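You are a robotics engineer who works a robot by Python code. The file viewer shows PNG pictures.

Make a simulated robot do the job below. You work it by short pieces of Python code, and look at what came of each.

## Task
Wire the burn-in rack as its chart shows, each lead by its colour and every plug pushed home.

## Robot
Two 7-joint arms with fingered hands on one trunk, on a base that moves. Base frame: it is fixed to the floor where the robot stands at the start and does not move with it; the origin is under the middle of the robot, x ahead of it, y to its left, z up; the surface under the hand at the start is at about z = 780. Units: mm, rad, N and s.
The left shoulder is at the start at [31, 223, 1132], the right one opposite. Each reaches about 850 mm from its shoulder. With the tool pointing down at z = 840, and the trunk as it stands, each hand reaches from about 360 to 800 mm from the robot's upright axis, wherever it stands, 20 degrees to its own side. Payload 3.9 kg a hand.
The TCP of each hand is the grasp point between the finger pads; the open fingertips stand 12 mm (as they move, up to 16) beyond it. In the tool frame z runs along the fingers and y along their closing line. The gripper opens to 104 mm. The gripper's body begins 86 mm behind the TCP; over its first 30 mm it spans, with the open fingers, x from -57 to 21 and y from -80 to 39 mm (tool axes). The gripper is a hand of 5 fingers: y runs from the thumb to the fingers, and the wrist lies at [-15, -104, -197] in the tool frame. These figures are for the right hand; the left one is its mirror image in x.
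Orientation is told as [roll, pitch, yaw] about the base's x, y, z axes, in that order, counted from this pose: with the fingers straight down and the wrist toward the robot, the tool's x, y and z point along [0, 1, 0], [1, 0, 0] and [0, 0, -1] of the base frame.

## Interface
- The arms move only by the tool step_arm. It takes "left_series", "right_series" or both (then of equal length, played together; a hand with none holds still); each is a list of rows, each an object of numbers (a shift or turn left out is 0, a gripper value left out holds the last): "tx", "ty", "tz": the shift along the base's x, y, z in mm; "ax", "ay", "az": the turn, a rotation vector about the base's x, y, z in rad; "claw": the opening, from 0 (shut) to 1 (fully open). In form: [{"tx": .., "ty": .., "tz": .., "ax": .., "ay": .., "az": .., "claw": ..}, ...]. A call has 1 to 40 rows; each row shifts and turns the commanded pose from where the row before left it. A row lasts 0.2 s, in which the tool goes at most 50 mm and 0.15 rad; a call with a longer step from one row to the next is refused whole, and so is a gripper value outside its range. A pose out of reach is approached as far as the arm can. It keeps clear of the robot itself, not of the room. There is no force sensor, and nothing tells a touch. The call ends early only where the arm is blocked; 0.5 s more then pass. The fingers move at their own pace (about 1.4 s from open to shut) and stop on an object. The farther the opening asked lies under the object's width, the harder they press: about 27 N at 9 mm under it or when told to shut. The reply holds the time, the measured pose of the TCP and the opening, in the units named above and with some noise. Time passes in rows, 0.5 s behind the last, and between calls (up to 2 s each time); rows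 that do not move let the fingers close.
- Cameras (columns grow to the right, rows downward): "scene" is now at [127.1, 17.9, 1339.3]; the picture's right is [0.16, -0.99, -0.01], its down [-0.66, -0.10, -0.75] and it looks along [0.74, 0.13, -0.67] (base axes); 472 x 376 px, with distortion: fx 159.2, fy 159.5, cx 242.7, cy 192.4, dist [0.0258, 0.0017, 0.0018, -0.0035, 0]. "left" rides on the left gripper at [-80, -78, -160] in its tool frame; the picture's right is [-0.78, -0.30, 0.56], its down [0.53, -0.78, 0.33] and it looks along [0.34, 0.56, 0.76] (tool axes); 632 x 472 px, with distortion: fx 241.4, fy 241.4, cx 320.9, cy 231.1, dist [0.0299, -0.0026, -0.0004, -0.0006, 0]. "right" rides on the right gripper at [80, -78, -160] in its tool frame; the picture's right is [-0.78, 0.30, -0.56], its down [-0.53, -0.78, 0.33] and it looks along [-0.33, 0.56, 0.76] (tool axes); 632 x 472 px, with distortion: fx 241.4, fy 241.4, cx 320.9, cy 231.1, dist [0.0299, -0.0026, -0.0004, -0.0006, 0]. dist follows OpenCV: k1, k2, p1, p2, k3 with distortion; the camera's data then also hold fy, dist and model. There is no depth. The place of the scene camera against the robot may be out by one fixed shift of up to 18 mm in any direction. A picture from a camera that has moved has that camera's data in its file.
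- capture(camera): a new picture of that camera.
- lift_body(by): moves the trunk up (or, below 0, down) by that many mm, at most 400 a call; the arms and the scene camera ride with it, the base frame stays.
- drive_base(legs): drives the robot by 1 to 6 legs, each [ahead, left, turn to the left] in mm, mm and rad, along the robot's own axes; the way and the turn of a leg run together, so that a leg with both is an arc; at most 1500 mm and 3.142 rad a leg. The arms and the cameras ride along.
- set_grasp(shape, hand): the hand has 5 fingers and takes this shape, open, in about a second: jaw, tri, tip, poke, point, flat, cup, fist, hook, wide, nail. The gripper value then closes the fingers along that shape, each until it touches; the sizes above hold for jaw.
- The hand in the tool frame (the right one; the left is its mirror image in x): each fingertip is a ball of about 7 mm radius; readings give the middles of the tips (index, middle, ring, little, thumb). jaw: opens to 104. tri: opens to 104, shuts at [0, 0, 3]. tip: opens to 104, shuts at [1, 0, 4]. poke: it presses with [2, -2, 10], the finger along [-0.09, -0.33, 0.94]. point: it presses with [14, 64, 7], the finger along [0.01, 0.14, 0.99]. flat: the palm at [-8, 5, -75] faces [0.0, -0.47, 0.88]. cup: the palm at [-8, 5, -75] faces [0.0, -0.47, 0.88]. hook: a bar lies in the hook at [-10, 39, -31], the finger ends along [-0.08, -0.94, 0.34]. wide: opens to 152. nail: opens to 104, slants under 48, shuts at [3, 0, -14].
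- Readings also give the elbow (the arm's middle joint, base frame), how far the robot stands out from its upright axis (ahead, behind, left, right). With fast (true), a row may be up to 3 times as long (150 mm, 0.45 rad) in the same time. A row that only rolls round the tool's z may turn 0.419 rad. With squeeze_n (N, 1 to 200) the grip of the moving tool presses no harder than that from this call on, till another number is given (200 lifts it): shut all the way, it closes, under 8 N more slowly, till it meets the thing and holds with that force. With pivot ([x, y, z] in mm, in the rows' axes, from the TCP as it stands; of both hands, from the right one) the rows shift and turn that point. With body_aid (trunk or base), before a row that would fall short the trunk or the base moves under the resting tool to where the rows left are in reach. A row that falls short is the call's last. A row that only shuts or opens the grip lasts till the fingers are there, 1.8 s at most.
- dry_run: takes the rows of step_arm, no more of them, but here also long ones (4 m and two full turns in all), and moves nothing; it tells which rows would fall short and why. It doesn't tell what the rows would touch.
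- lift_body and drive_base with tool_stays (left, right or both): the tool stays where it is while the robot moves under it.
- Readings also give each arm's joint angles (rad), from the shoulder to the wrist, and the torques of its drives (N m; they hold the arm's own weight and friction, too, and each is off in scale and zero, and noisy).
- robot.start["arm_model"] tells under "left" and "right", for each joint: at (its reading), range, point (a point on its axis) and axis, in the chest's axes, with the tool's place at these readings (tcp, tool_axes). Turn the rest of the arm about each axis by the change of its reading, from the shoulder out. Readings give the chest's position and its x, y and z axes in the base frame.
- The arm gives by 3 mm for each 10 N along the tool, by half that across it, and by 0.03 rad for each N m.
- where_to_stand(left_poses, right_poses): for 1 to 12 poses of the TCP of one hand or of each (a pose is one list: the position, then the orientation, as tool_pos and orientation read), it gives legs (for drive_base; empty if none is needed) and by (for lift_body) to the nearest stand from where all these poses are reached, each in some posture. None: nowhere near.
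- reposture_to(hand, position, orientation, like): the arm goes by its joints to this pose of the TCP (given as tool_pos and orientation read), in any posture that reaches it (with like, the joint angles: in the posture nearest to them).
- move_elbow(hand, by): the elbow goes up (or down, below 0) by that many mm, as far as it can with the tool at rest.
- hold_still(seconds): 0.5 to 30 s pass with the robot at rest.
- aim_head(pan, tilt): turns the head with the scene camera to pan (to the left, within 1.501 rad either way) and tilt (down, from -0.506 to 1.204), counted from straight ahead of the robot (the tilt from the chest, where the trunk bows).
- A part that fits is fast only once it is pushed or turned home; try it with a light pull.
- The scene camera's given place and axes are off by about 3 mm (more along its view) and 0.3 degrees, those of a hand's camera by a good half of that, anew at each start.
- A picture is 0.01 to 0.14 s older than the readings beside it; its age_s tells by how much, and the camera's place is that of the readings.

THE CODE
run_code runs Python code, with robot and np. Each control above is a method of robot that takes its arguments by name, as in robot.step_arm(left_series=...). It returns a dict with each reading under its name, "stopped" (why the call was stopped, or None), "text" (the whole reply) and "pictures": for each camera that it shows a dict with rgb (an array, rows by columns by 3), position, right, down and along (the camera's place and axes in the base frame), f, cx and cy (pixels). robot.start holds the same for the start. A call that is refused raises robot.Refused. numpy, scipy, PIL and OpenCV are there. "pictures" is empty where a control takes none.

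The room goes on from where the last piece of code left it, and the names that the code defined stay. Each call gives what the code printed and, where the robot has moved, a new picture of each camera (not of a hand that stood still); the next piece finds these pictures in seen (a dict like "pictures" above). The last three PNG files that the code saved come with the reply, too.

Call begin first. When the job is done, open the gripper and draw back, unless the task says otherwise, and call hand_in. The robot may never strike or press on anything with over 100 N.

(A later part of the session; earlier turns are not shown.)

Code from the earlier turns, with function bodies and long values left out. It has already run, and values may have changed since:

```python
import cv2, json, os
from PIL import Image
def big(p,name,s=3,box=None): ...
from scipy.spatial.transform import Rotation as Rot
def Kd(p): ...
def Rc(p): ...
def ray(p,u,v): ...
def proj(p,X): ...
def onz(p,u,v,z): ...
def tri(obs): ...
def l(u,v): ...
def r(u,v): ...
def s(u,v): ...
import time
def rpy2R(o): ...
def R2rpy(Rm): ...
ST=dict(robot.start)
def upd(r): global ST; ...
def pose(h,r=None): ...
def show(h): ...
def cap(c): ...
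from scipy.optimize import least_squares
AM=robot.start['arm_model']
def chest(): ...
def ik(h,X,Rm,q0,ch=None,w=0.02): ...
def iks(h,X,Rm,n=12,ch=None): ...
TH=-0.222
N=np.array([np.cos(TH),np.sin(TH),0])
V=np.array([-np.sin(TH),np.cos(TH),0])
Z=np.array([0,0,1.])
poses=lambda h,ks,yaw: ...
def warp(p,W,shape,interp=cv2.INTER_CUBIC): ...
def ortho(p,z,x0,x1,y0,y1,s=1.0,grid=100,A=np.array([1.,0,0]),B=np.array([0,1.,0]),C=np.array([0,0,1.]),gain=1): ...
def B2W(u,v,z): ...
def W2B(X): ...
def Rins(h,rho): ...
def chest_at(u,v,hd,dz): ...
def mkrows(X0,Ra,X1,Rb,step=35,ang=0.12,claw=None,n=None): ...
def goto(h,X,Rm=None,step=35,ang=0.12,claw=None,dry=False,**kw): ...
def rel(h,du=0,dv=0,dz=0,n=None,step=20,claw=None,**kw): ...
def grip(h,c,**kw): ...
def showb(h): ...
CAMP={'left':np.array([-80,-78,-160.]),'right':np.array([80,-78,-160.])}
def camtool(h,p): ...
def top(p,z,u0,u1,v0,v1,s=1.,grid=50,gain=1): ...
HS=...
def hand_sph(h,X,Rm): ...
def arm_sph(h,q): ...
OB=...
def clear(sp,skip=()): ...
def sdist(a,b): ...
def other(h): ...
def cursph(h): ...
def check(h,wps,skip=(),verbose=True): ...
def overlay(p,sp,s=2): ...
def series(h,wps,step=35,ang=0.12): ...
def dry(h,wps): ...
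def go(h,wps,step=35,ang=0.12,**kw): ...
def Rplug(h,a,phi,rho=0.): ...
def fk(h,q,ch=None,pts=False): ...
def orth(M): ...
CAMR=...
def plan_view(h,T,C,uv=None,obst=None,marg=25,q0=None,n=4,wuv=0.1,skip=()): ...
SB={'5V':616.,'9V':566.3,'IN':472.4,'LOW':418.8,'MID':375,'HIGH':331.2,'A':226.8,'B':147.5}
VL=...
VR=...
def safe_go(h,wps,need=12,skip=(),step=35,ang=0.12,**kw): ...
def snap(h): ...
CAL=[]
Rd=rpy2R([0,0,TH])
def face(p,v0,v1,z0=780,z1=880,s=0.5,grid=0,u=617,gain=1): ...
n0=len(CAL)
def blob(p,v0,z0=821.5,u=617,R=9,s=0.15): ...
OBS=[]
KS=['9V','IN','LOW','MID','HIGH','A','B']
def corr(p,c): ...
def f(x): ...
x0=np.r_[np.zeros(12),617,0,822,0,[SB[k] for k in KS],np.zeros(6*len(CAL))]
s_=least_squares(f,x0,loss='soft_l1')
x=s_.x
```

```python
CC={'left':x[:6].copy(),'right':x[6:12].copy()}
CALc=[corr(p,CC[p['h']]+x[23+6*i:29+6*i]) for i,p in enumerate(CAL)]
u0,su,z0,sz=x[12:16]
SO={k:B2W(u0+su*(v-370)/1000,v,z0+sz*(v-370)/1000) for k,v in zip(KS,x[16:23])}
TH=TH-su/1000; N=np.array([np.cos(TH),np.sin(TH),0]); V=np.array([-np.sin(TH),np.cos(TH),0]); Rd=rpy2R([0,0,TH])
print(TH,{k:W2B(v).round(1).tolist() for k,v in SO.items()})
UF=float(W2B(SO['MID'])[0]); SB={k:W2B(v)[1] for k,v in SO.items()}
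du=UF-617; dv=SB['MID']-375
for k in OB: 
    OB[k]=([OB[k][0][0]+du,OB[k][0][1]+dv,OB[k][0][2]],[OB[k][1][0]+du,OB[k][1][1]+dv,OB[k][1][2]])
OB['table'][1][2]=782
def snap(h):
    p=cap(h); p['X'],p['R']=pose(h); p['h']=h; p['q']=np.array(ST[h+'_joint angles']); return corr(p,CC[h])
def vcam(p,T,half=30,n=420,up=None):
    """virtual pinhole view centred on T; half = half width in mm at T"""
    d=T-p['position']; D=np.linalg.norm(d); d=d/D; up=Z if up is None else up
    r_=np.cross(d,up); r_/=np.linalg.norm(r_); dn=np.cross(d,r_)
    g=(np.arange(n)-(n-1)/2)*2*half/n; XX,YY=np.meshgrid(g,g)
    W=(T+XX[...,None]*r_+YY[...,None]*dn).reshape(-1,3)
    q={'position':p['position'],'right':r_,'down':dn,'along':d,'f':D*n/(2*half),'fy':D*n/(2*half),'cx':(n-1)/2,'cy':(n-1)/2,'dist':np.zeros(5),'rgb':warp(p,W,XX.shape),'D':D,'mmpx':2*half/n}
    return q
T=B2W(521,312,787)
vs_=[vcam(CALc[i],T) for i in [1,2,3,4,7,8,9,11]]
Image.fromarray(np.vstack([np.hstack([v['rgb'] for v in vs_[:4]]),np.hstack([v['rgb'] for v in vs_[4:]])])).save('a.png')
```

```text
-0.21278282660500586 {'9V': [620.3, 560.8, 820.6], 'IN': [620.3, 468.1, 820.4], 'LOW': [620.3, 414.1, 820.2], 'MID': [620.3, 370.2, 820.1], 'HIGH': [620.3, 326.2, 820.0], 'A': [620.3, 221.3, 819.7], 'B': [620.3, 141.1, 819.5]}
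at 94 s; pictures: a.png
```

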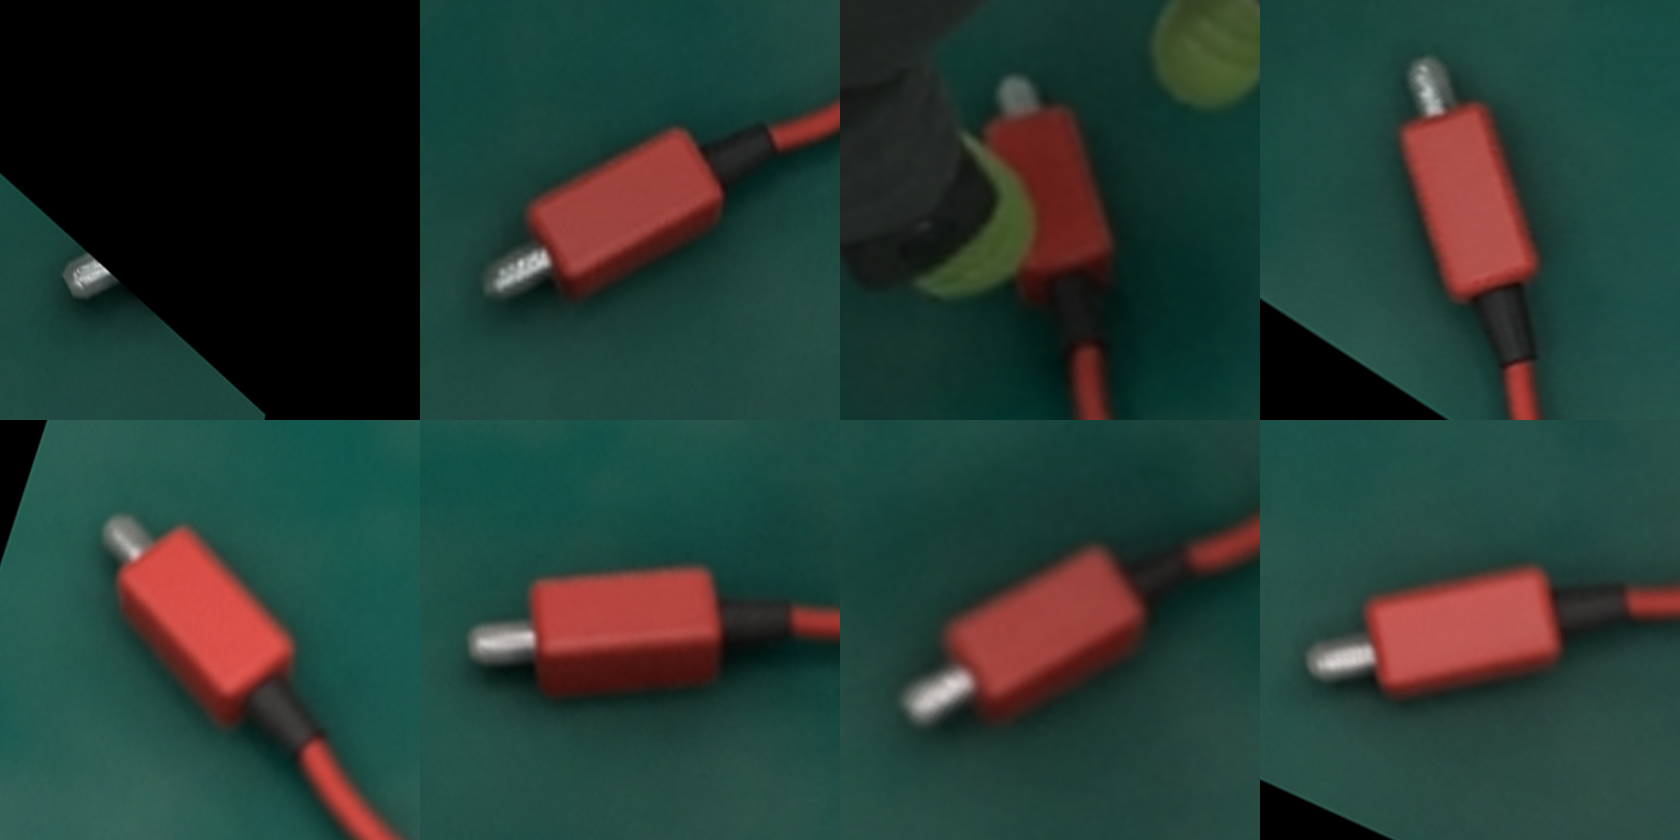

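```python
def score(rgb,col):
    f_=rgb.astype(float); r_,g,b=f_[...,0],f_[...,1],f_[...,2]; t=r_+g+b+30
    if col=='red': return (r_-g)/t
    if col=='blue': return (b-g)/t
    if col=='yellow': return np.minimum((r_-b)/t,(r_-0.9*g)/t*4)
THR={'red':0.12,'blue':0.1,'yellow':0.2}
def contour(v,col,thr=None):
    s_=cv2.GaussianBlur(score(v['rgb'],col),(0,0),1.5); m=(s_>(thr or THR[col])).astype(np.uint8)
    k=int(5/v['mmpx'])|1; m2=cv2.morphologyEx(m,cv2.MORPH_OPEN,cv2.getStructuringElement(cv2.MORPH_ELLIPSE,(k,k)))
    n,lab,st,_=cv2.connectedComponentsWithStats(m2)
    if n<2: return None
    i=1+np.argmax(st[1:,4]); keep=cv2.dilate((lab==i).astype(np.uint8),np.ones((k//2|1,k//2|1),np.uint8))&m
    c=max(cv2.findContours(keep,cv2.RETR_EXTERNAL,cv2.CHAIN_APPROX_NONE)[0],key=len)[:,0].astype(float)
    return c[::4]
DIM=dict(L=26,W=12,H=12,r=1.3,Lp=9.5,rp=2.9)
ANG=np.linspace(0,2*np.pi,180,endpoint=False); DIRS=np.c_[np.cos(ANG),np.sin(ANG)]
def vproj(v,X):
    c=(np.atleast_2d(X)-v['position'])@Rc(v); return np.c_[v['f']*c[:,0]/c[:,2]+v['cx'],v['f']*c[:,1]/c[:,2]+v['cy']]
def body_pts(F,Rp,D=None):
    D=D or DIM; r_=D['r']
    return np.array([[x_,y*(D['W']/2-r_),z*(D['H']/2-r_)] for x_ in (-r_,-D['L']+r_) for y in (-1,1) for z in (-1,1)])@Rp.T+F
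def poly_sd(P,c):
    hull=P[cv2.convexHull(P.astype(np.float32),returnPoints=False)[:,0]]; A=hull; B=np.roll(hull,-1,0); E=B-A
    t=np.clip(((c[:,None]-A)*E).sum(2)/(E*E).sum(1),0,1); d=np.linalg.norm(c[:,None]-A-t[...,None]*E,axis=2).min(1)
    cr=E[:,0]*(c[:,None,1]-A[:,1])-E[:,1]*(c[:,None,0]-A[:,0]); ins=(cr>=0).all(1)|(cr<=0).all(1)
    return np.where(ins,-d,d)
def sil_res(v,c,F,Rp,D=None):
    D=D or DIM; return poly_sd(vproj(v,body_pts(F,Rp,D)),c)*v['mmpx']-D['r']
def pin_pts(F,Rp,D=None):
    D=D or DIM; a=np.linspace(0,2*np.pi,24,endpoint=False)
    return np.array([[x_,r_*np.cos(t),r_*np.sin(t)] for x_,r_ in [(0,D['rp']),(D['Lp']-1.3,D['rp']),(D['Lp'],D['rp']-1.2)] for t in a])@Rp.T+F
def draw(v,F,Rp,c=None,D=None,marks=()):
    D=D or DIM; im=np.clip((v['rgb']/255.)**0.7*255,0,255).astype(np.uint8).copy()
    P=vproj(v,body_pts(F,Rp,D)); P=(P[:,None]+DIRS[::6]*D['r']/v['mmpx']).reshape(-1,2)
    for Q in (P,vproj(v,pin_pts(F,Rp,D))):
        cv2.polylines(im,[(cv2.convexHull(Q.astype(np.float32))*16).astype(np.int32)],True,(0,255,255),1,cv2.LINE_AA,4)
    if c is not None:
        for q in c[::2]: cv2.circle(im,(int(q[0]),int(q[1])),1,(255,255,255),-1)
    for m_ in marks:
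        q=vproj(v,m_)[0]; cv2.drawMarker(im,(int(round(q[0])),int(round(q[1]))),(255,0,255),cv2.MARKER_CROSS,10,1)
    return im
def Rax(a): 
    a=np.array(a,float); a/=np.linalg.norm(a); y=np.cross(Z,a); y/=np.linalg.norm(y); return np.array([a,y,np.cross(a,y)]).T
use=[vs_[i] for i in [1,3,4,5,6,7]]; cs=[contour(v,'red') for v in use]
def f(y):
    D=dict(DIM,L=y[4],W=y[5],H=y[6]); Rp=Rot.from_euler('z',y[3]).as_matrix()@Rax(V); r_=[]
    for i,(v,c) in enumerate(zip(use,cs)):
        F=B2W(*y[:3])+y[7+2*i]*v['right']+y[8+2*i]*v['down']; r_+=list(sil_res(v,c,F,Rp,D))
    return np.r_[r_,y[7:]*0.3]
s_=least_squares(f,np.r_[521,325,787,0,26,12,12,np.zeros(12)],loss='cauchy',f_scale=0.25); y=s_.x; print(y)
D=dict(DIM,L=y[4],W=y[5],H=y[6]); Rp=Rot.from_euler('z',y[3]).as_matrix()@Rax(V)
ims=[draw(v,B2W(*y[:3])+y[7+2*i]*v['right']+y[8+2*i]*v['down'],Rp,c,D) for i,(v,c) in enumerate(zip(use,cs))]
Image.fromarray(np.vstack([np.hstack(ims[:3]),np.hstack(ims[3:])])).save('a.png')
```

```text
[519.93 325.91 788.91   0.    25.57  13.    11.48   0.15  -0.42   1.13   0.08   0.79   0.39   0.34   0.45   0.05  -0.11  -0.13  -0.47]
at 94 s; pictures: a.png
```

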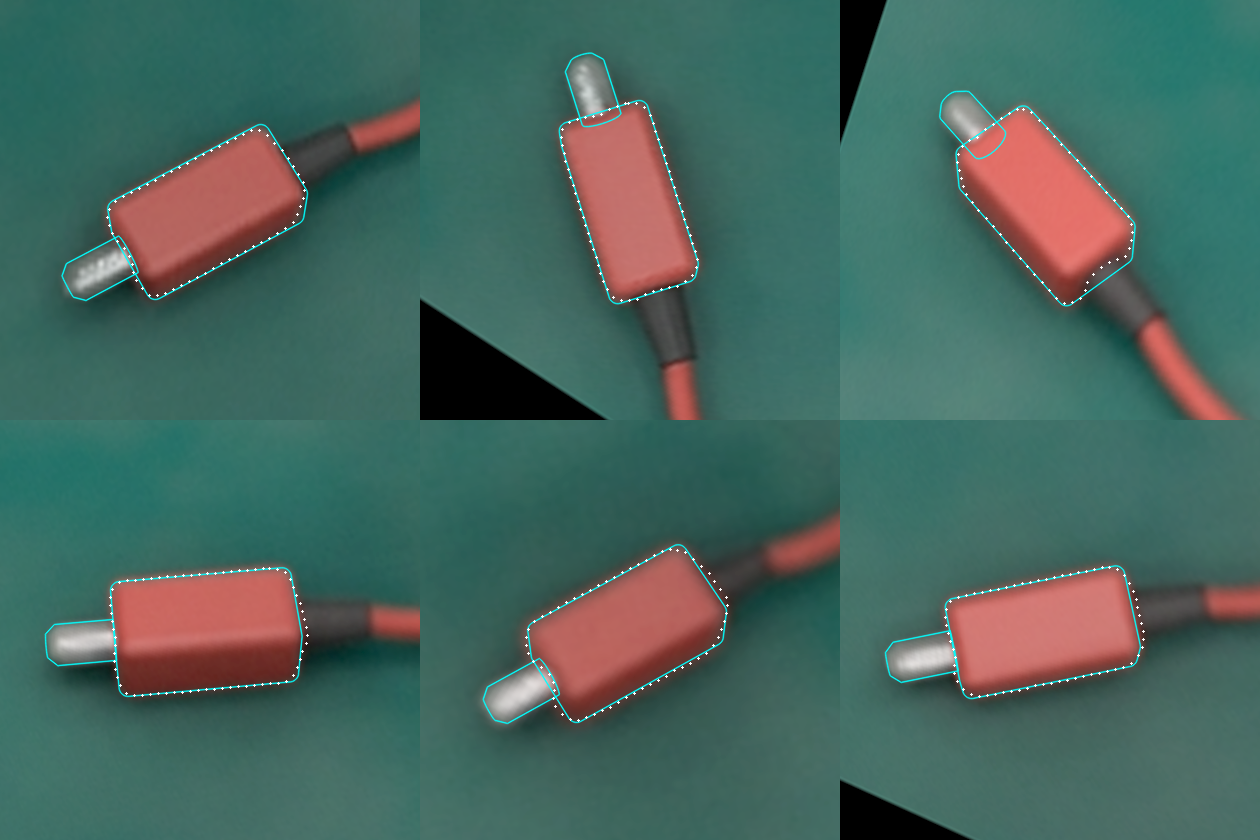

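```python
DIM.update(L=25.5,W=12.8,H=11.4,rp=2.8); ZP=788.7
def fit_flat(ps,col,F0,a0,half=30,show='a.png',freez=False):
    T=F0-12*np.array(a0); vs=[vcam(p,T,half) for p in ps]; cs=[contour(v,col) for v in vs]
    def PR(y): return np.array([F0[0]+y[0],F0[1]+y[1],ZP+y[3]]),Rot.from_euler('z',y[2]).as_matrix()@Rax(a0)
    def f(y):
        F,Rp=PR(y); return np.r_[np.concatenate([sil_res(v,c,F,Rp) for v,c in zip(vs,cs) if c is not None]),y[3]*(0.3 if freez else 30)]
    y=np.zeros(4)
    for fs in (3,1,.3): y=least_squares(f,y,loss='cauchy',f_scale=fs).x
    F,Rp=PR(y); a=W2B(Rp[:,0]); print(col,'front',W2B(F),'dir deg',round(np.degrees(np.arctan2(a[1],a[0])),1),'med res',round(np.median(np.abs(f(y))),2))
    if show: Image.fromarray(np.hstack([draw(v,F,Rp,c) for v,c in zip(vs,cs)])).save(show)
    return F,Rp
Fy1,Ry1=fit_flat([CALc[5],CALc[10],CALc[0]],'yellow',B2W(586,510,ZP),V,freez=True)
upd(robot.set_grasp(shape='point',hand='left')); print(ST['left_fingertips'],ST['left_opening'])
Xl=B2W(541,511,792); ql=ik('left',Xl,Rd,ST['left_joint angles'])[0]
vr=plan_view('right',B2W(590,500,800),B2W(520,290,920),obst=arm_sph('left',ql),n=3)
```

```text
yellow front [586.72 510.98 786.63] dir deg 90.4 med res 0.22
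[[-14.9, 65.4, -1.7], [9.8, -8.5, -54.7], [24.9, -11.8, -55.6], [37.6, -11.3, -61.9], [-18.2, 33.3, -25.9]] 0.0
right view cam [486. 303. 997.] dist 298 uv 69 411 tcp [571. 289. 822.] rpy [ 0.76  0.05 -1.03] q [ 1.75  0.03 -2.27  1.98 -2.58  1.46  0.27] clear {'table': 23, 'control': 28, 'rack': 24, 'fans': 43}
at 96 s; pictures: scene, left, a.png
```

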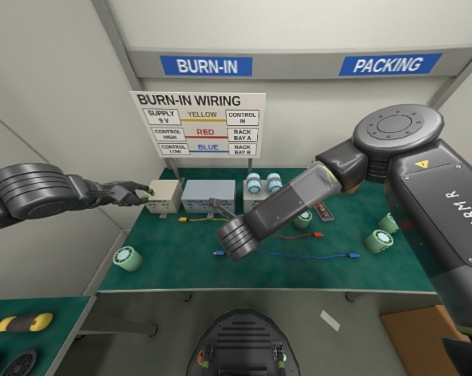

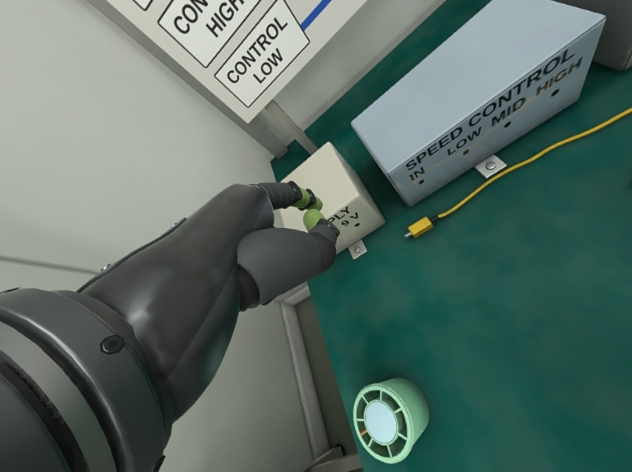

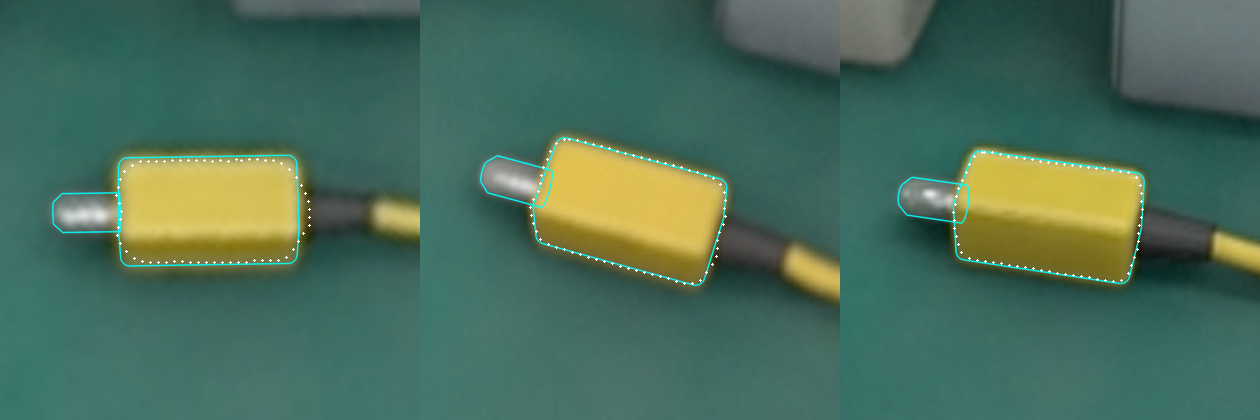

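```python
THR['yellow']=0.13
def find_view(h,T,dwant,obst,wdir=150,marg=18,armmarg=25,n=60000,top=40,seed=0,los=None,jm=0.2,wq=10,skip=(),rows=1):
    rs=np.random.RandomState(seed); dwant=B2W(*dwant); dwant/=np.linalg.norm(dwant)
    d=dwant+rs.normal(0,.25,(n,3)); d/=np.linalg.norm(d,axis=1)[:,None]; D=rs.uniform(110,340,n); C=T+d*D[:,None]
    uu=rs.uniform(70,480,n); vv=rs.uniform(55,415,n); ok=(uu<255)|(vv<135); 
    if h=='left': uu=642-uu
    rc=np.c_[(uu-321)/241,(vv-231)/241,np.ones(n)]; cs=1/np.linalg.norm(rc,axis=1); rc*=cs[:,None]
    rt=rc@CAMR[h].T; ax=np.cross(rt,-d); an=np.arctan2(np.linalg.norm(ax,axis=1),(rt*-d).sum(1)); ax/=np.linalg.norm(ax,axis=1)[:,None]
    Rm=(Rot.from_rotvec(-d*rs.uniform(-np.pi,np.pi,n)[:,None])*Rot.from_rotvec(ax*an[:,None])).as_matrix()
    X=C-Rm@CAMP[h]; ok&=(Rm[:,2,2]<0.1)&(X[:,2]>800)
    X,Rm,C,D,d,cs,uu,vv=[a[ok] for a in (X,Rm,C,D,d,cs,uu,vv)]
    c=HS[:,:3].copy(); c[:,0]*=(1 if h=='right' else -1); Wd=np.einsum('nij,kj->nki',Rm,c)+X[:,None]; B=W2B(Wd); ok=np.ones(len(X),bool)
    for k,(a,b) in OB.items():
        if k in skip: continue
        e=np.maximum(np.array(a)-B,B-np.array(b)); ok&=((np.linalg.norm(np.maximum(e,0),axis=2)-HS[:,3]).min(1)>marg)
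    X,Rm,C,D,d,cs,uu,vv,Wd=[a[ok] for a in (X,Rm,C,D,d,cs,uu,vv,Wd)]
    ok=np.ones(len(X),bool)
    for o in obst: ok&=((np.linalg.norm(Wd-o[:3],axis=2)-HS[:,3]-o[3]).min(1)>armmarg)
    for o in (obst if los is None else los):
        t=np.clip(d@(o[:3]-T),0,D); ok&=np.linalg.norm(T+d*t[:,None]-o[:3],axis=1)>o[3]+4
    X,Rm,C,D,d,cs,uu,vv=[a[ok] for a in (X,Rm,C,D,d,cs,uu,vv)]
    Xc,Rcur=pose(h); qc=np.array(ST[h+'_joint angles']); rot=Rot.from_matrix(Rm@Rcur.T).magnitude() if len(X) else []
    sc=D*cs**0.8+wdir*np.arccos(np.clip(d@dwant,-1,1))+wq*rot
    rg=np.array(AM[h]['range']); res=[]; Q0=[1.7,0.4,-1.9,1.9,-2.1,1.4,-1.2]
    sh=fk(h,qc,pts=True)[2][1]; wr=X+Rm@np.array([-15 if h=='right' else 15,-104,-197.]); rr=np.linalg.norm(wr-sh,axis=1)
    sc=sc+1e4*((rr>610)|(rr<270))
    for i in np.argsort(sc)[:top]:
        q,e1,e2,m=ik(h,X[i],Rm[i],Q0)
        if e1>1 or e2>.01 or m<jm: continue
        sp=arm_sph(h,q)
        if sdist(sp,obst)<armmarg or min(clear(sp,skip).values())<marg-3: continue
        print(h,'view cam',W2B(C[i]).round(),'dir',W2B(d[i]),'D',round(D[i]),'uv',round(uu[i]),round(vv[i]),'tcp',W2B(X[i]).round(),'rpy',R2rpy(Rm[i]),'q',q)
        res.append((X[i],Rm[i],q))
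        if len(res)>=rows: return res[0] if rows==1 else res
    print('no (more) view',len(X)); return res or None
t0=time.time()
vr=find_view('right',B2W(590,500,800),(-0.3,-0.8,0.45),arm_sph('left',ql),rows=3,top=300); print(time.time()-t0)
```

```text
right view cam [538. 356. 926.] dir [-0.26 -0.72  0.64] D 198 uv 84 354 tcp [629. 528. 935.] rpy [-0.76 -0.76  1.91] q [ 1.5  -0.05 -1.9   1.02 -2.51 -0.57 -2.77]
right view cam [551. 343. 944.] dir [-0.18 -0.73  0.66] D 216 uv 80 410 tcp [588. 534. 954.] rpy [-0.78 -0.74  2.22] q [ 1.59 -0.15 -2.05  0.86 -2.57 -0.93 -2.6 ]
right view cam [506. 314. 958.] dir [-0.33 -0.72  0.61] D 259 uv 87 67 tcp [390. 440. 865.] rpy [-0.32  1.44 -1.87] q [ 1.1   0.29 -1.49  1.96 -1.88  0.9  -0.23]
8.952279329299927
at 96 s; pictures: none, as the robot has not moved
```

```python
safe_go('right',[(B2W(520,150,900),Rd)])
tip=np.array([-14.5,64.5,-1.0])
def Xfor(P,Rm,t): return P-Rm@t
safe_go('left',[(Xfor(B2W(590,495,930),Rd,tip),Rd),(Xfor(B2W(604,495,815),Rd,tip),Rd)],need=10)
showb('left'); pl=snap('left'); pr=snap('right'); X,Rm=pose('left'); P=X+Rm@np.array(ST['left_fingertips'][0]); print(W2B(P))
Image.fromarray(np.hstack([draw(vcam(p,B2W(595,497,800),60,600),Fy1,Ry1,marks=[P]) for p in (pl,pr)])).save('a.png')
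```

```text
right path clear {} jm 0.2 err 0.0 q [ 1.78  0.69 -1.85  2.31 -2.28  1.42 -1.41]
left path clear {'table': 20, 'supply': 34, 'control': 34} jm 0.16 err 0.0 q [ 1.1   1.19 -1.41  2.22 -2.55  1.14 -1.91]
left uvz [539.89 508.99 813.5 ] rpy [0.005, 0.0, -0.217] open 96.0 q [ 1.73  1.13 -2.12  2.23 -2.56  1.01 -1.66] elb [ 305.  765. 1134.]
[602.13 494.93 813.23]
at 100 s; pictures: scene, right, left, a.png
```

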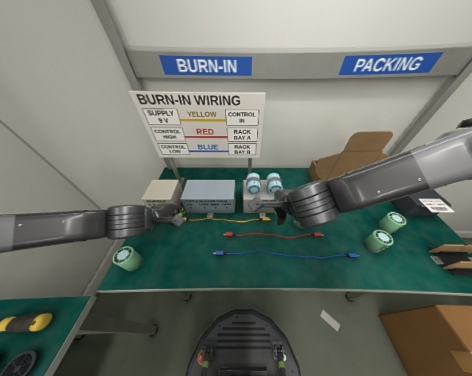

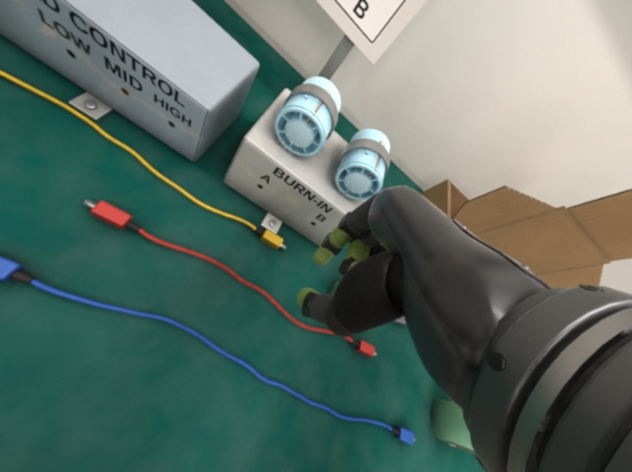

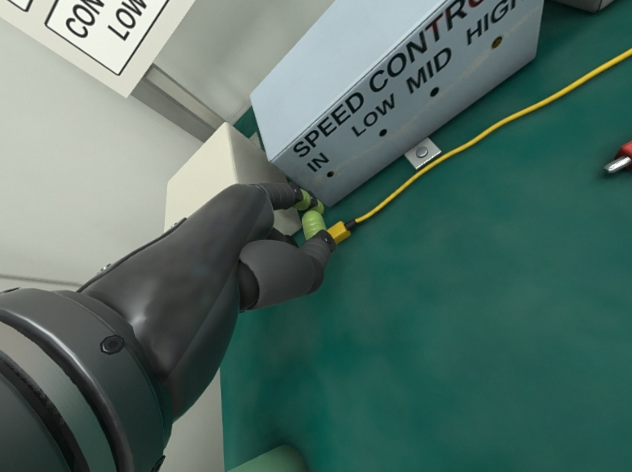

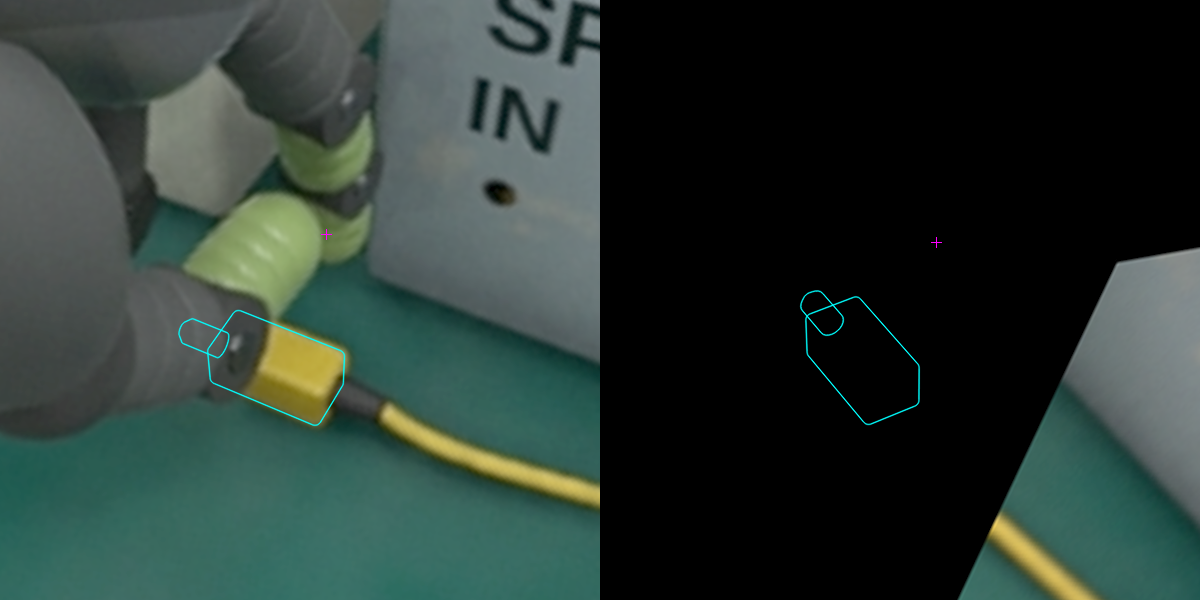

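```python
rel('left',du=2.5,dv=-2,dz=-21,step=6); X,Rm=pose('left'); print(W2B(X+Rm@tip))
rel('left',du=-28,dv=-1,step=4); p1=snap('left')
rel('left',du=-24,dv=-3,step=4); p2=snap('left'); X,Rm=pose('left'); print(W2B(X+Rm@tip))
rel('left',du=4,n=1); rel('left',dz=40,step=12); pl=snap('left')
Image.fromarray(np.hstack([top(p,790,500,630,400,540,0.25,10) for p in (p1,p2,pl)])).save('a.png')
```

```text
[606.74 490.13 792.93]
[556.7  487.98 793.23]
at 107 s; pictures: scene, left, a.png
```

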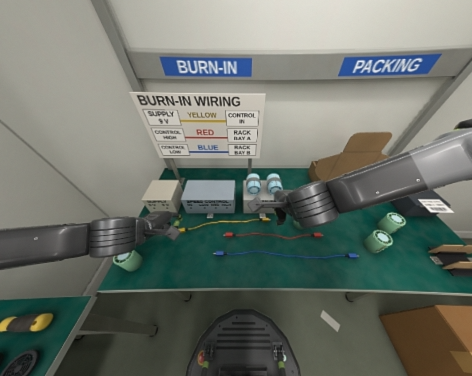

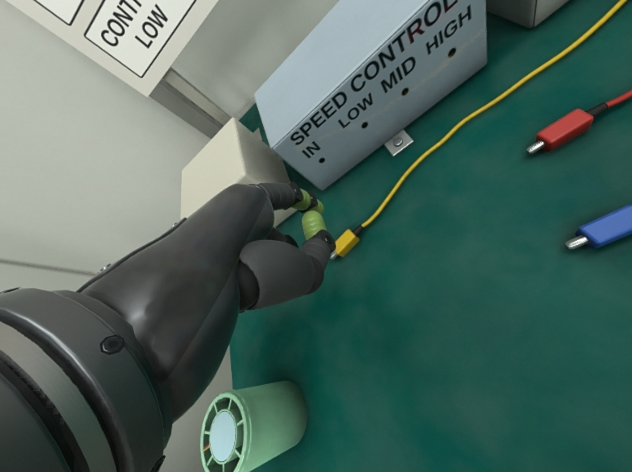

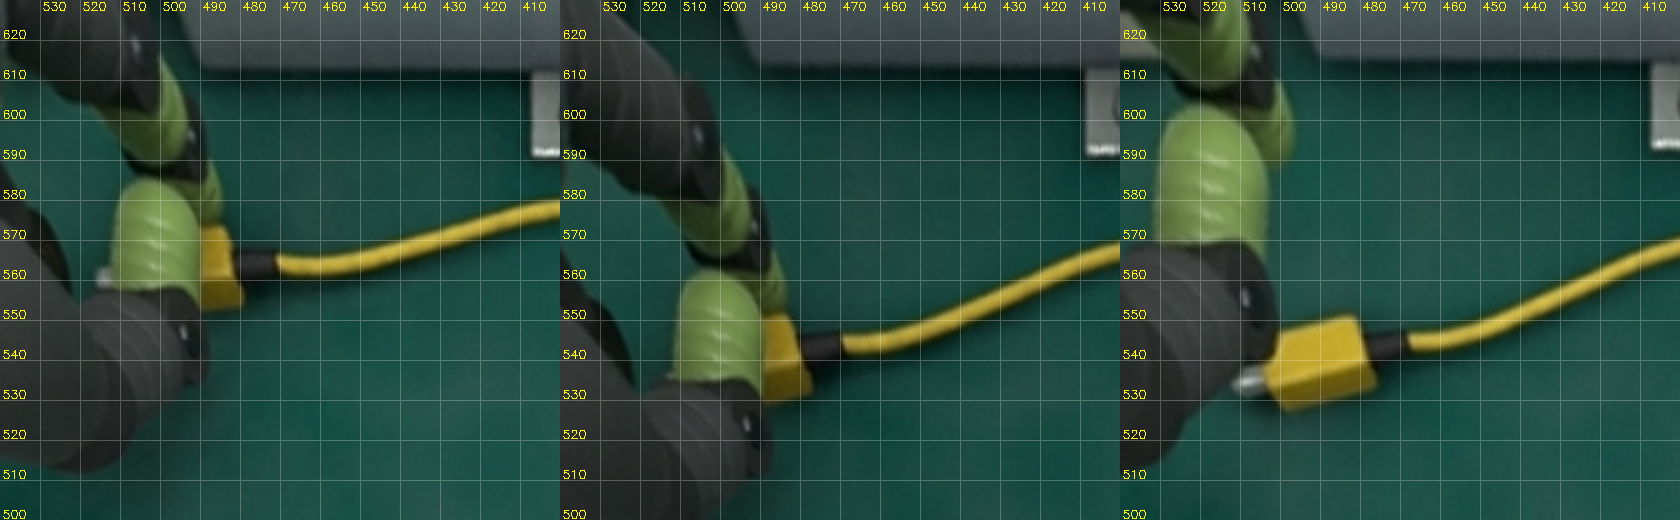

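```python
safe_go('left',[(B2W(520,600,900),Rd)],need=5)
upd(robot.set_grasp(shape='tip',hand='left')); grip('left',0.22)
pl=snap('left')
Fy1,Ry1=fit_flat([pl],'yellow',B2W(537,505,ZP),B2W(np.cos(1.8),np.sin(1.8),0))
Q0=[1.7,0.3,-1.8,1.6,-2.0,1.4,-0.3]
for (u,v,hd,dz) in [(113,257,0.4,0),(120,320,0.3,0),(130,330,0.5,0),(130,330,0.5,-60),(120,360,0.4,-40)]:
    ch=chest_at(u,v,TH+hd,dz); out=[]
    for h,X,Rm in [('right',Fy1-17*Ry1[:,0],Rplug('right',Ry1[:,0],.55))]+[('right',SO['9V']-17*N,Rplug('right',N,.55,rho)) for rho in (0.2,0.45,0.7)]+[('right',SO['LOW']-17*N,Rplug('right',N,.55,.2)),('left',SO['IN']-17*N,Rplug('left',N,.55,.45))]:
        q,e1,e2,m=ik(h,X,Rm,Q0,ch); out.append((round(e1),round(float(m),2)))
    print((u,v,hd,dz),out)
```

```text
left path clear {'table': 56, 'm1': 47} jm 0.14 err 0.0 q [ 0.98  1.52 -1.03  2.27 -2.16  1.05 -2.25]
yellow front [535.33 504.22 788.7 ] dir deg 104.7 med res 0.17
(113, 257, 0.4, 0) [(0, 0.05), (13, 0.0), (0, 0.08), (0, 0.27), (0, 0.33), (0, 0.65)]
(120, 320, 0.3, 0) [(0, 0.04), (0, 0.0), (0, 0.18), (0, 0.34), (0, 0.36), (0, 0.64)]
(130, 330, 0.5, 0) [(3, 0.0), (0, 0.27), (0, 0.43), (0, 0.59), (0, 0.38), (0, 0.44)]
(130, 330, 0.5, -60) [(0, 0.09), (0, 0.27), (0, 0.43), (0, 0.57), (0, 0.37), (0, 0.45)]
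(120, 360, 0.4, -40) [(0, 0.09), (0, 0.25), (0, 0.41), (0, 0.57), (0, 0.38), (0, 0.46)]
at 112 s; pictures: scene, left, a.png
```

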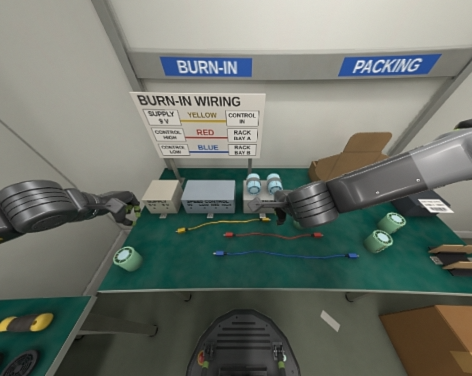

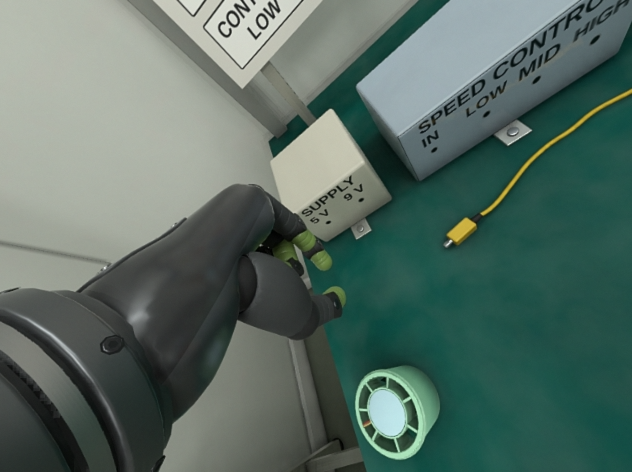

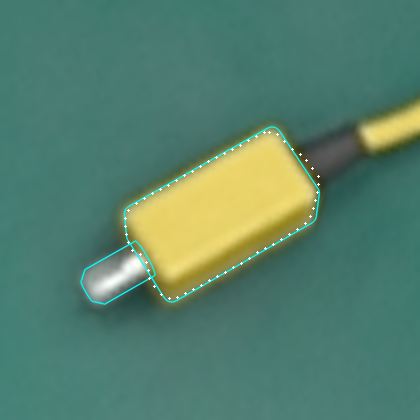

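```python
def Rpath(h,a0,phi,rho,n=5):
    Ra=Rplug(h,a0,phi); Rb=Rplug(h,N,phi,rho); rv=Rot.from_matrix(Rb@Ra.T).as_rotvec()
    return [Rot.from_rotvec(rv*t).as_matrix()@Ra for t in np.linspace(0,1,n)]
for (u,v,hd,dz) in [(120,330,0.35,-50),(100,340,0.35,-100)]:
  ch=chest_at(u,v,TH+hd,dz)
  for phi in (0.4,0.58):
    for q in ([1.7,0.3,-1.8,1.6,-2.0,1.4,-1.3],[1.7,0.3,-1.8,1.6,.5,-1.2,1.5]):
      print((u,v,hd,dz),phi)
      for t,Rm in zip(np.linspace(0,1,4),Rpath('right',Ry1[:,0],phi,0.45,4)):
        X=(Fy1-17*Ry1[:,0])*(1-t)+t*(SO['9V']-17*N); q,e1,e2,m=ik('right',X,Rm,q,ch); print('   ',q,round(e1),round(m,2))
```

```text
(120, 330, 0.35, -50) 0.4
    [ 1.41  0.54 -1.72  2.07 -2.61  1.21 -1.15] 0 0.25
    [ 1.69  0.27 -1.96  1.93 -2.36  1.36 -0.38] 0 0.51
    [ 1.75  0.07 -1.95  1.65 -1.99  1.46  0.05] 0 0.47
    [ 1.73 -0.09 -1.89  1.25 -1.68  1.55  0.33] 0 0.31
(120, 330, 0.35, -50) 0.4
    [ 1.04  0.52 -1.32  2.07  0.44 -1.37  1.67] 0 0.45
    [ 1.13  0.32 -1.37  1.93  0.44 -1.7   2.29] 0 0.31
    [ 1.23  0.12 -1.36  1.65  0.61 -1.9   2.83] 0 0.1
    [ 1.12 -0.15 -0.99  1.21  0.43 -2.01  3.  ] 18 0.0
(120, 330, 0.35, -50) 0.58
    [ 1.09  0.63 -1.43  2.09 -2.74  1.11 -1.28] 0 0.12
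    [ 1.63  0.33 -1.98  2.01 -2.59  1.35 -0.21] 0 0.27
    [ 1.75  0.05 -2.01  1.73 -2.15  1.48  0.29] 0 0.45
    [ 1.72 -0.14 -1.93  1.29 -1.79  1.59  0.53] 0 0.27
(120, 330, 0.35, -50) 0.58
    [ 0.8   0.55 -1.09  2.09  0.37 -1.22  1.58] 0 0.42
    [ 0.54  0.13 -0.83  2.01 -0.11 -1.64  1.8 ] 0 0.37
    [ 0.58 -0.2  -0.75  1.73 -0.44 -1.89  2.18] 0 0.11
    [ 0.76 -0.4  -0.64  1.33 -0.45 -2.01  2.73] 9 0.0
(100, 340, 0.35, -100) 0.4
    [ 1.53  0.59 -1.68  2.09 -2.46  1.2  -1.23] 0 0.41
    [ 1.79  0.34 -1.91  1.95 -2.25  1.35 -0.48] 0 0.56
    [ 1.87  0.12 -1.93  1.67 -1.89  1.46 -0.03] 0 0.53
    [ 1.84 -0.05 -1.89  1.25 -1.59  1.57  0.26] 0 0.35
(100, 340, 0.35, -100) 0.4
    [ 1.27  0.58 -1.39  2.09  0.63 -1.34  1.72] 0 0.42
    [ 1.41  0.39 -1.49  1.95  0.68 -1.63  2.39] 0 0.38
    [ 1.54  0.18 -1.55  1.67  0.94 -1.78  2.95] 0 0.05
    [ 1.32 -0.09 -1.09  1.17  0.69 -2.01  3.  ] 22 0.0
(100, 340, 0.35, -100) 0.58
    [ 1.27  0.69 -1.45  2.12 -2.57  1.11 -1.29] 0 0.29
    [ 1.72  0.41 -1.91  2.04 -2.48  1.34 -0.31] 0 0.39
    [ 1.87  0.12 -1.98  1.76 -2.05  1.47  0.21] 0 0.52
    [ 1.84 -0.09 -1.93  1.31 -1.69  1.6   0.46] 0 0.31
(100, 340, 0.35, -100) 0.58
    [ 1.    0.63 -1.14  2.12  0.54 -1.23  1.64] 0 0.39
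    [ 0.95  0.35 -1.09  2.04  0.27 -1.7   2.15] 0 0.31
    [ 0.69 -0.21 -0.69  1.76 -0.39 -1.99  2.1 ] 0 0.02
    [ 0.81 -0.4  -0.56  1.39 -0.5  -2.01  2.61] 18 0.0
at 112 s; pictures: none, as the robot has not moved
```

```python
upd(robot.aim_head(pan=1.45,tilt=0.6)); p3=cap('scene'); big(p3,'a.png',2.5)
upd(robot.aim_head(pan=0.0,tilt=0.75))
def g25(u,v): return ((u+.5)/2.5-.5,(v+.5)/2.5-.5)
for nm,uv in {'boardBR':(640,243),'board2BL':(188,305),'board2BR':(362,275),'edge1':(735,338),'edge2':(0,445),'back':(665,197),'greymotor':(566,300),'whitemotor':(360,365)}.items():
    print(nm,W2B(onz(p2,*g25(*uv),782)).round())
showb('left')
```

```text
boardBR [833. 520. 782.]
board2BL [3524. 2664.  782.]
board2BR [1393.  951.  782.]
edge1 [683. 486. 782.]
edge2 [-8522. -9334.   782.]
back [852. 492. 782.]
greymotor [857. 591. 782.]
whitemotor [1137.  911.  782.]
left uvz [519.26 599.27 899.4 ] rpy [-0.005, -0.001, -0.208] open 23.7 q [ 1.92  1.53 -1.99  2.28 -2.16  1.02 -2.2 ] elb [ 182.  806. 1135.]
at 116 s; pictures: scene, a.png
```

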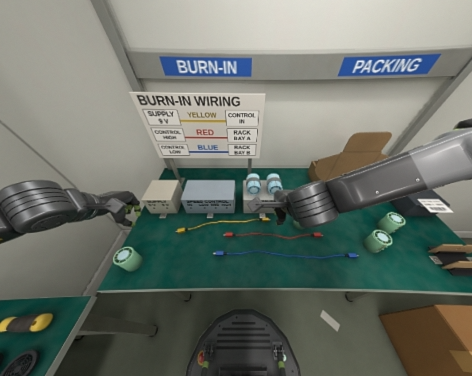

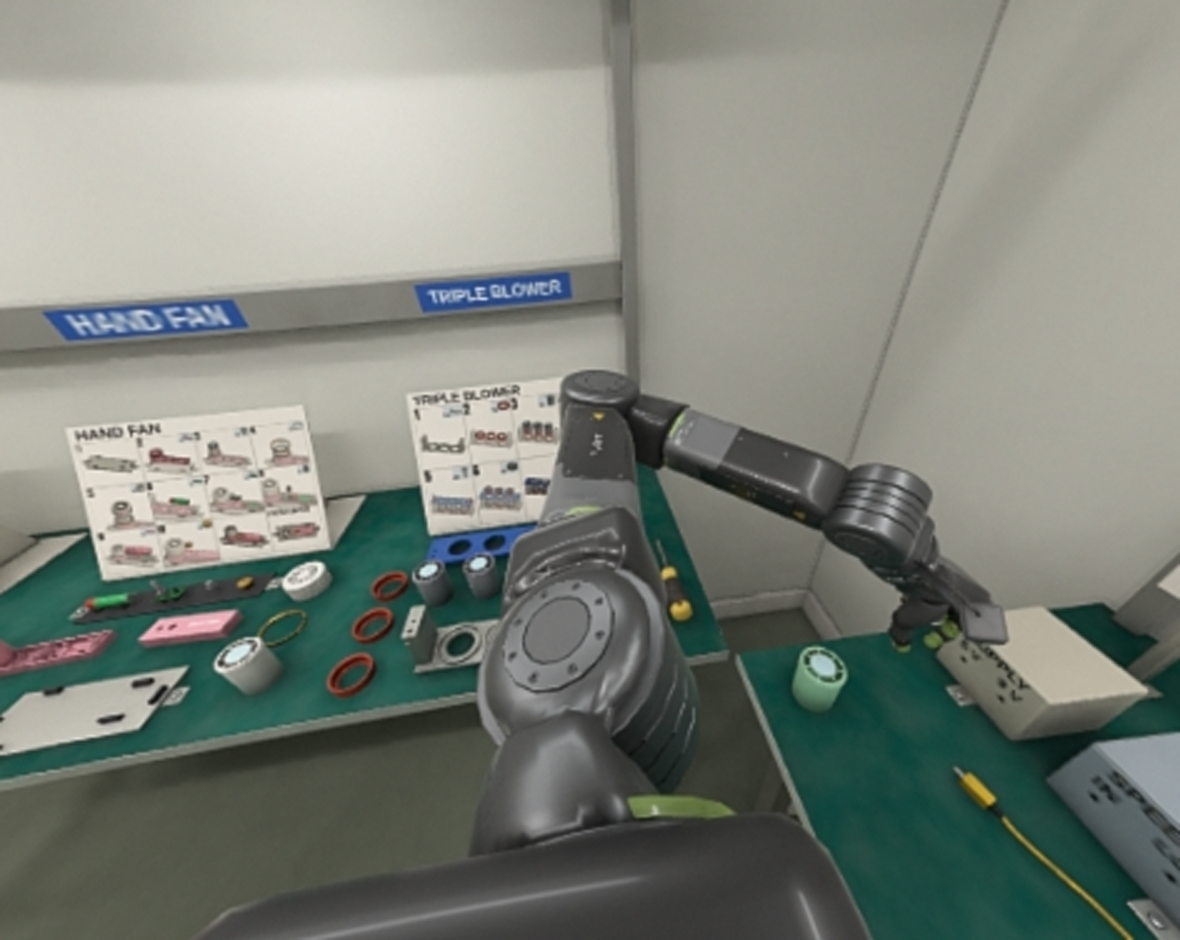

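```python
for nm,uv in {'boardBL':(428,535),'board2BR':(331,548),'edge1':(725,652),'edge2':(0,783),'back':(360,494),'greymotor':(436,595),'whitemotor':(255,680),'bracket':(425,655),'benchcorner':(738,657)}.items():
    print(nm,W2B(onz(p3,*g25(*uv),782)).round())
o,r_=ray(p3,*g25(406,394)); b=W2B(onz(p3,*g25(428,535),782)); t=(b[0]-W2B(o)[0])/W2B(r_)[0]; print('board top',W2B(o+t*r_))
```

```text
boardBL [-192. 1062.  782.]
board2BR [-392. 1065.  782.]
edge1 [336. 688. 782.]
edge2 [-620.  693.  782.]
back [-407. 1265.  782.]
greymotor [-136.  887.  782.]
whitemotor [-377.  774.  782.]
bracket [-126.  766.  782.]
benchcorner [352. 677. 782.]
board top [-191.77 1226.06 1041.98]
at 116 s; pictures: none, as the robot has not moved
```

```python
OB['ltable']=([-900,685,740],[340,1300,860]); OB['lboard']=([-900,1050,740],[340,1300,1100])
safe_go('left',[(B2W(530,560,1010),Rd)]); safe_go('right',[(B2W(520,100,1010),Rd)])
def basepose():
    x_,y_,hd=ST['robot x, y, heading']; cR=np.array(ST['chest axes']); return np.array([x_,y_,0.]),np.arctan2(cR[0][1],cR[0][0])
b,hd=basepose(); print(W2B(b),hd-TH)
d=B2W(112,325,0)-b; Rz=Rot.from_euler('z',-hd).as_matrix(); dl=Rz@d
r_=upd(robot.drive_base(legs=[[float(dl[0]),float(dl[1]),0],[0,0,float(TH+0.35-hd)]]))
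r_=upd(robot.lift_body(by=-70))
b,hd=basepose(); print(W2B(b),hd-TH,ST['stands out'],ST['chest position'],ST['chest axes']); showb('left'); showb('right')
```

```text
left path clear {} jm 0.23 err 0.0 q [ 1.71  1.38 -1.36  2.26 -1.89  1.37 -2.23]
right path clear {} jm 0.17 err 0.0 q [ 2.    0.89 -1.7   2.33 -1.94  1.44 -1.67]
[114.24 255.39   0.  ] -0.00576652415333595
[110.59 324.37   0.  ] 0.3490714471528494 [457.0, 421.0, 615.0, 535.0] [192.3, 296.8, 1066.5] [[0.9793, 0.1343, -0.1513], [-0.136, 0.9907, -0.0006], [0.1498, 0.0211, 0.9885]]
left uvz [395.68 754.99 940.9 ] rpy [0.005, -0.004, 0.141] open 23.7 q [ 1.41  1.41 -0.92  2.34 -1.89  1.45 -2.23] elb [  41.  877. 1054.]
right uvz [547.6  321.29 941.6 ] rpy [0.001, -0.005, 0.146] open 23.7 q [ 1.91  0.91 -1.46  2.41 -1.95  1.6  -1.67] elb [ 525.  -23. 1106.]
at 123 s; pictures: scene, right, left
```

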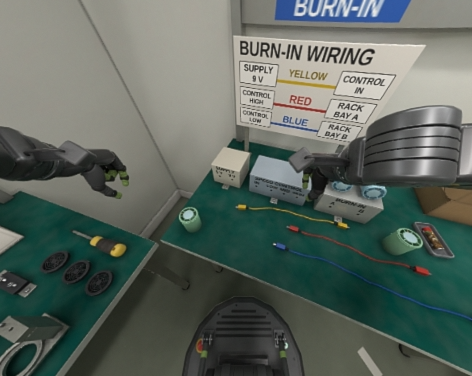

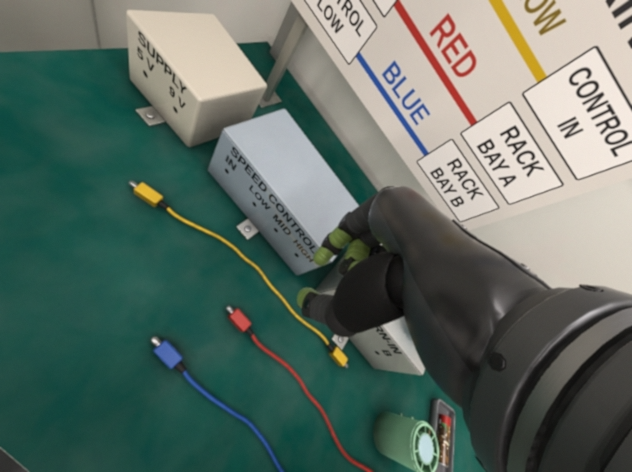

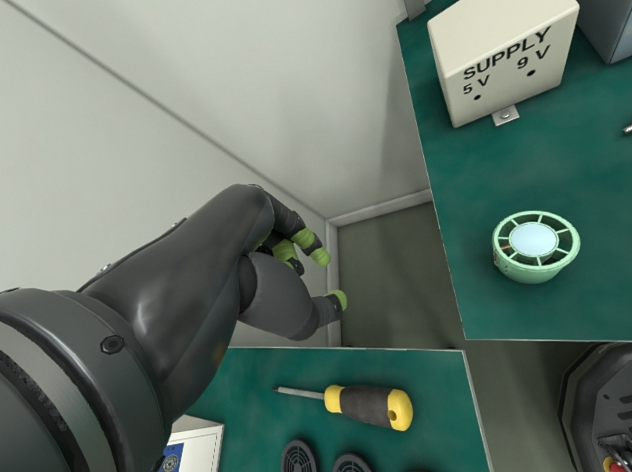

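```python
HS[1]=(-9,-4,-47,9); HS[7]=(-9,14,-34,10); HS[8]=(-10,34,-48,11); HS[0]=(1,13,4,7.5); HS[2]=(0,-13,3,8); HS[3]=(3,25,-15,9); HS[4]=(6,36,-38,10); HS[5]=(9,34,-62,12)
PHI=0.55; GB=16.5
def GT(h): return np.array([0.8 if h=='right' else -0.8,0,3.7])
def pick_pose(h,F,Rp,phi=PHI,zb=790.5,gb=GB):
    a=Rp[:,0].copy(); a[2]=0; a/=np.linalg.norm(a); Rm=Rplug(h,a,phi); G=F-gb*a; G[2]=zb
    return G-Rm@GT(h),Rm
Xp,Rp_=pick_pose('right',Fy1,Ry1)
print({k:round(v,1) for k,v in clear(hand_sph('right',Xp,Rp_)).items() if v<40})
sp=hand_sph('right',Xp,Rp_); print((sp[:,2]-sp[:,3]-782).round())
safe_go('right',[(B2W(520,430,900),Rp_),(Xp+[0,0,35],Rp_)]); showb('right')
qi=ik('right',SO['9V']-30*N,Rplug('right',N,PHI,0.4),ST['right_joint angles']); print(qi)
obst=np.vstack([cursph('right'),arm_sph('right',qi[0])])
vl=find_view('left',SO['9V']-8*N,(-0.45,0.8,0.3),obst,los=arm_sph('right',qi[0]),rows=3,top=300)
```

```text
{'table': np.float64(0.7), 'control': np.float64(23.1)}
[  1.  38.   1.  17.  37.  57.  78.  26.  36.  47.  68.  36.  23.  32.  58.  37.  23.  31.  53.  13.  31.  49.  68.  56.  68.  91. 116. 170. 160.]
right path clear {'table': 36, 'supply': 56, 'control': 23, 'fans': 54} jm 0.1 err 0.0 q [ 1.47  0.64 -1.56  2.2  -2.57  1.2  -1.16]
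right uvz [539.84 485.55 825.3 ] rpy [0.548, 0.006, 0.045] open 23.7 q [ 1.44  0.65 -1.54  2.2  -2.57  1.2  -1.18] elb [548.  54. 984.]
(array([ 1.88, -0.16, -1.93,  1.34, -1.68,  1.64,  0.54]), np.float64(0.010484984883111236), np.float64(0.00010978587016021478), np.float64(0.24084287934560314))
left view cam [566. 658. 880.] dir [-0.38  0.79  0.48] D 123 uv 571 327 tcp [677. 505. 927.] rpy [ 1.04 -0.8  -2.39] q [ 1.68  0.35 -2.02  0.9  -2.61 -1.33 -2.67]
left view cam [548. 686. 872.] dir [-0.43  0.84  0.34] D 149 uv 540 299 tcp [676. 550. 929.] rpy [ 1.08 -0.9  -2.32] q [ 1.63  0.45 -1.95  0.94 -2.57 -1.31 -2.66]
left view cam [533. 707. 881.] dir [-0.45  0.83  0.34] D 177 uv 554 120 tcp [718. 683. 822.] rpy [ 0.14 -0.73 -0.92] q [ 1.68  0.63 -2.08  1.13 -2.44 -0.55 -2.33]
at 126 s; pictures: scene, right
```

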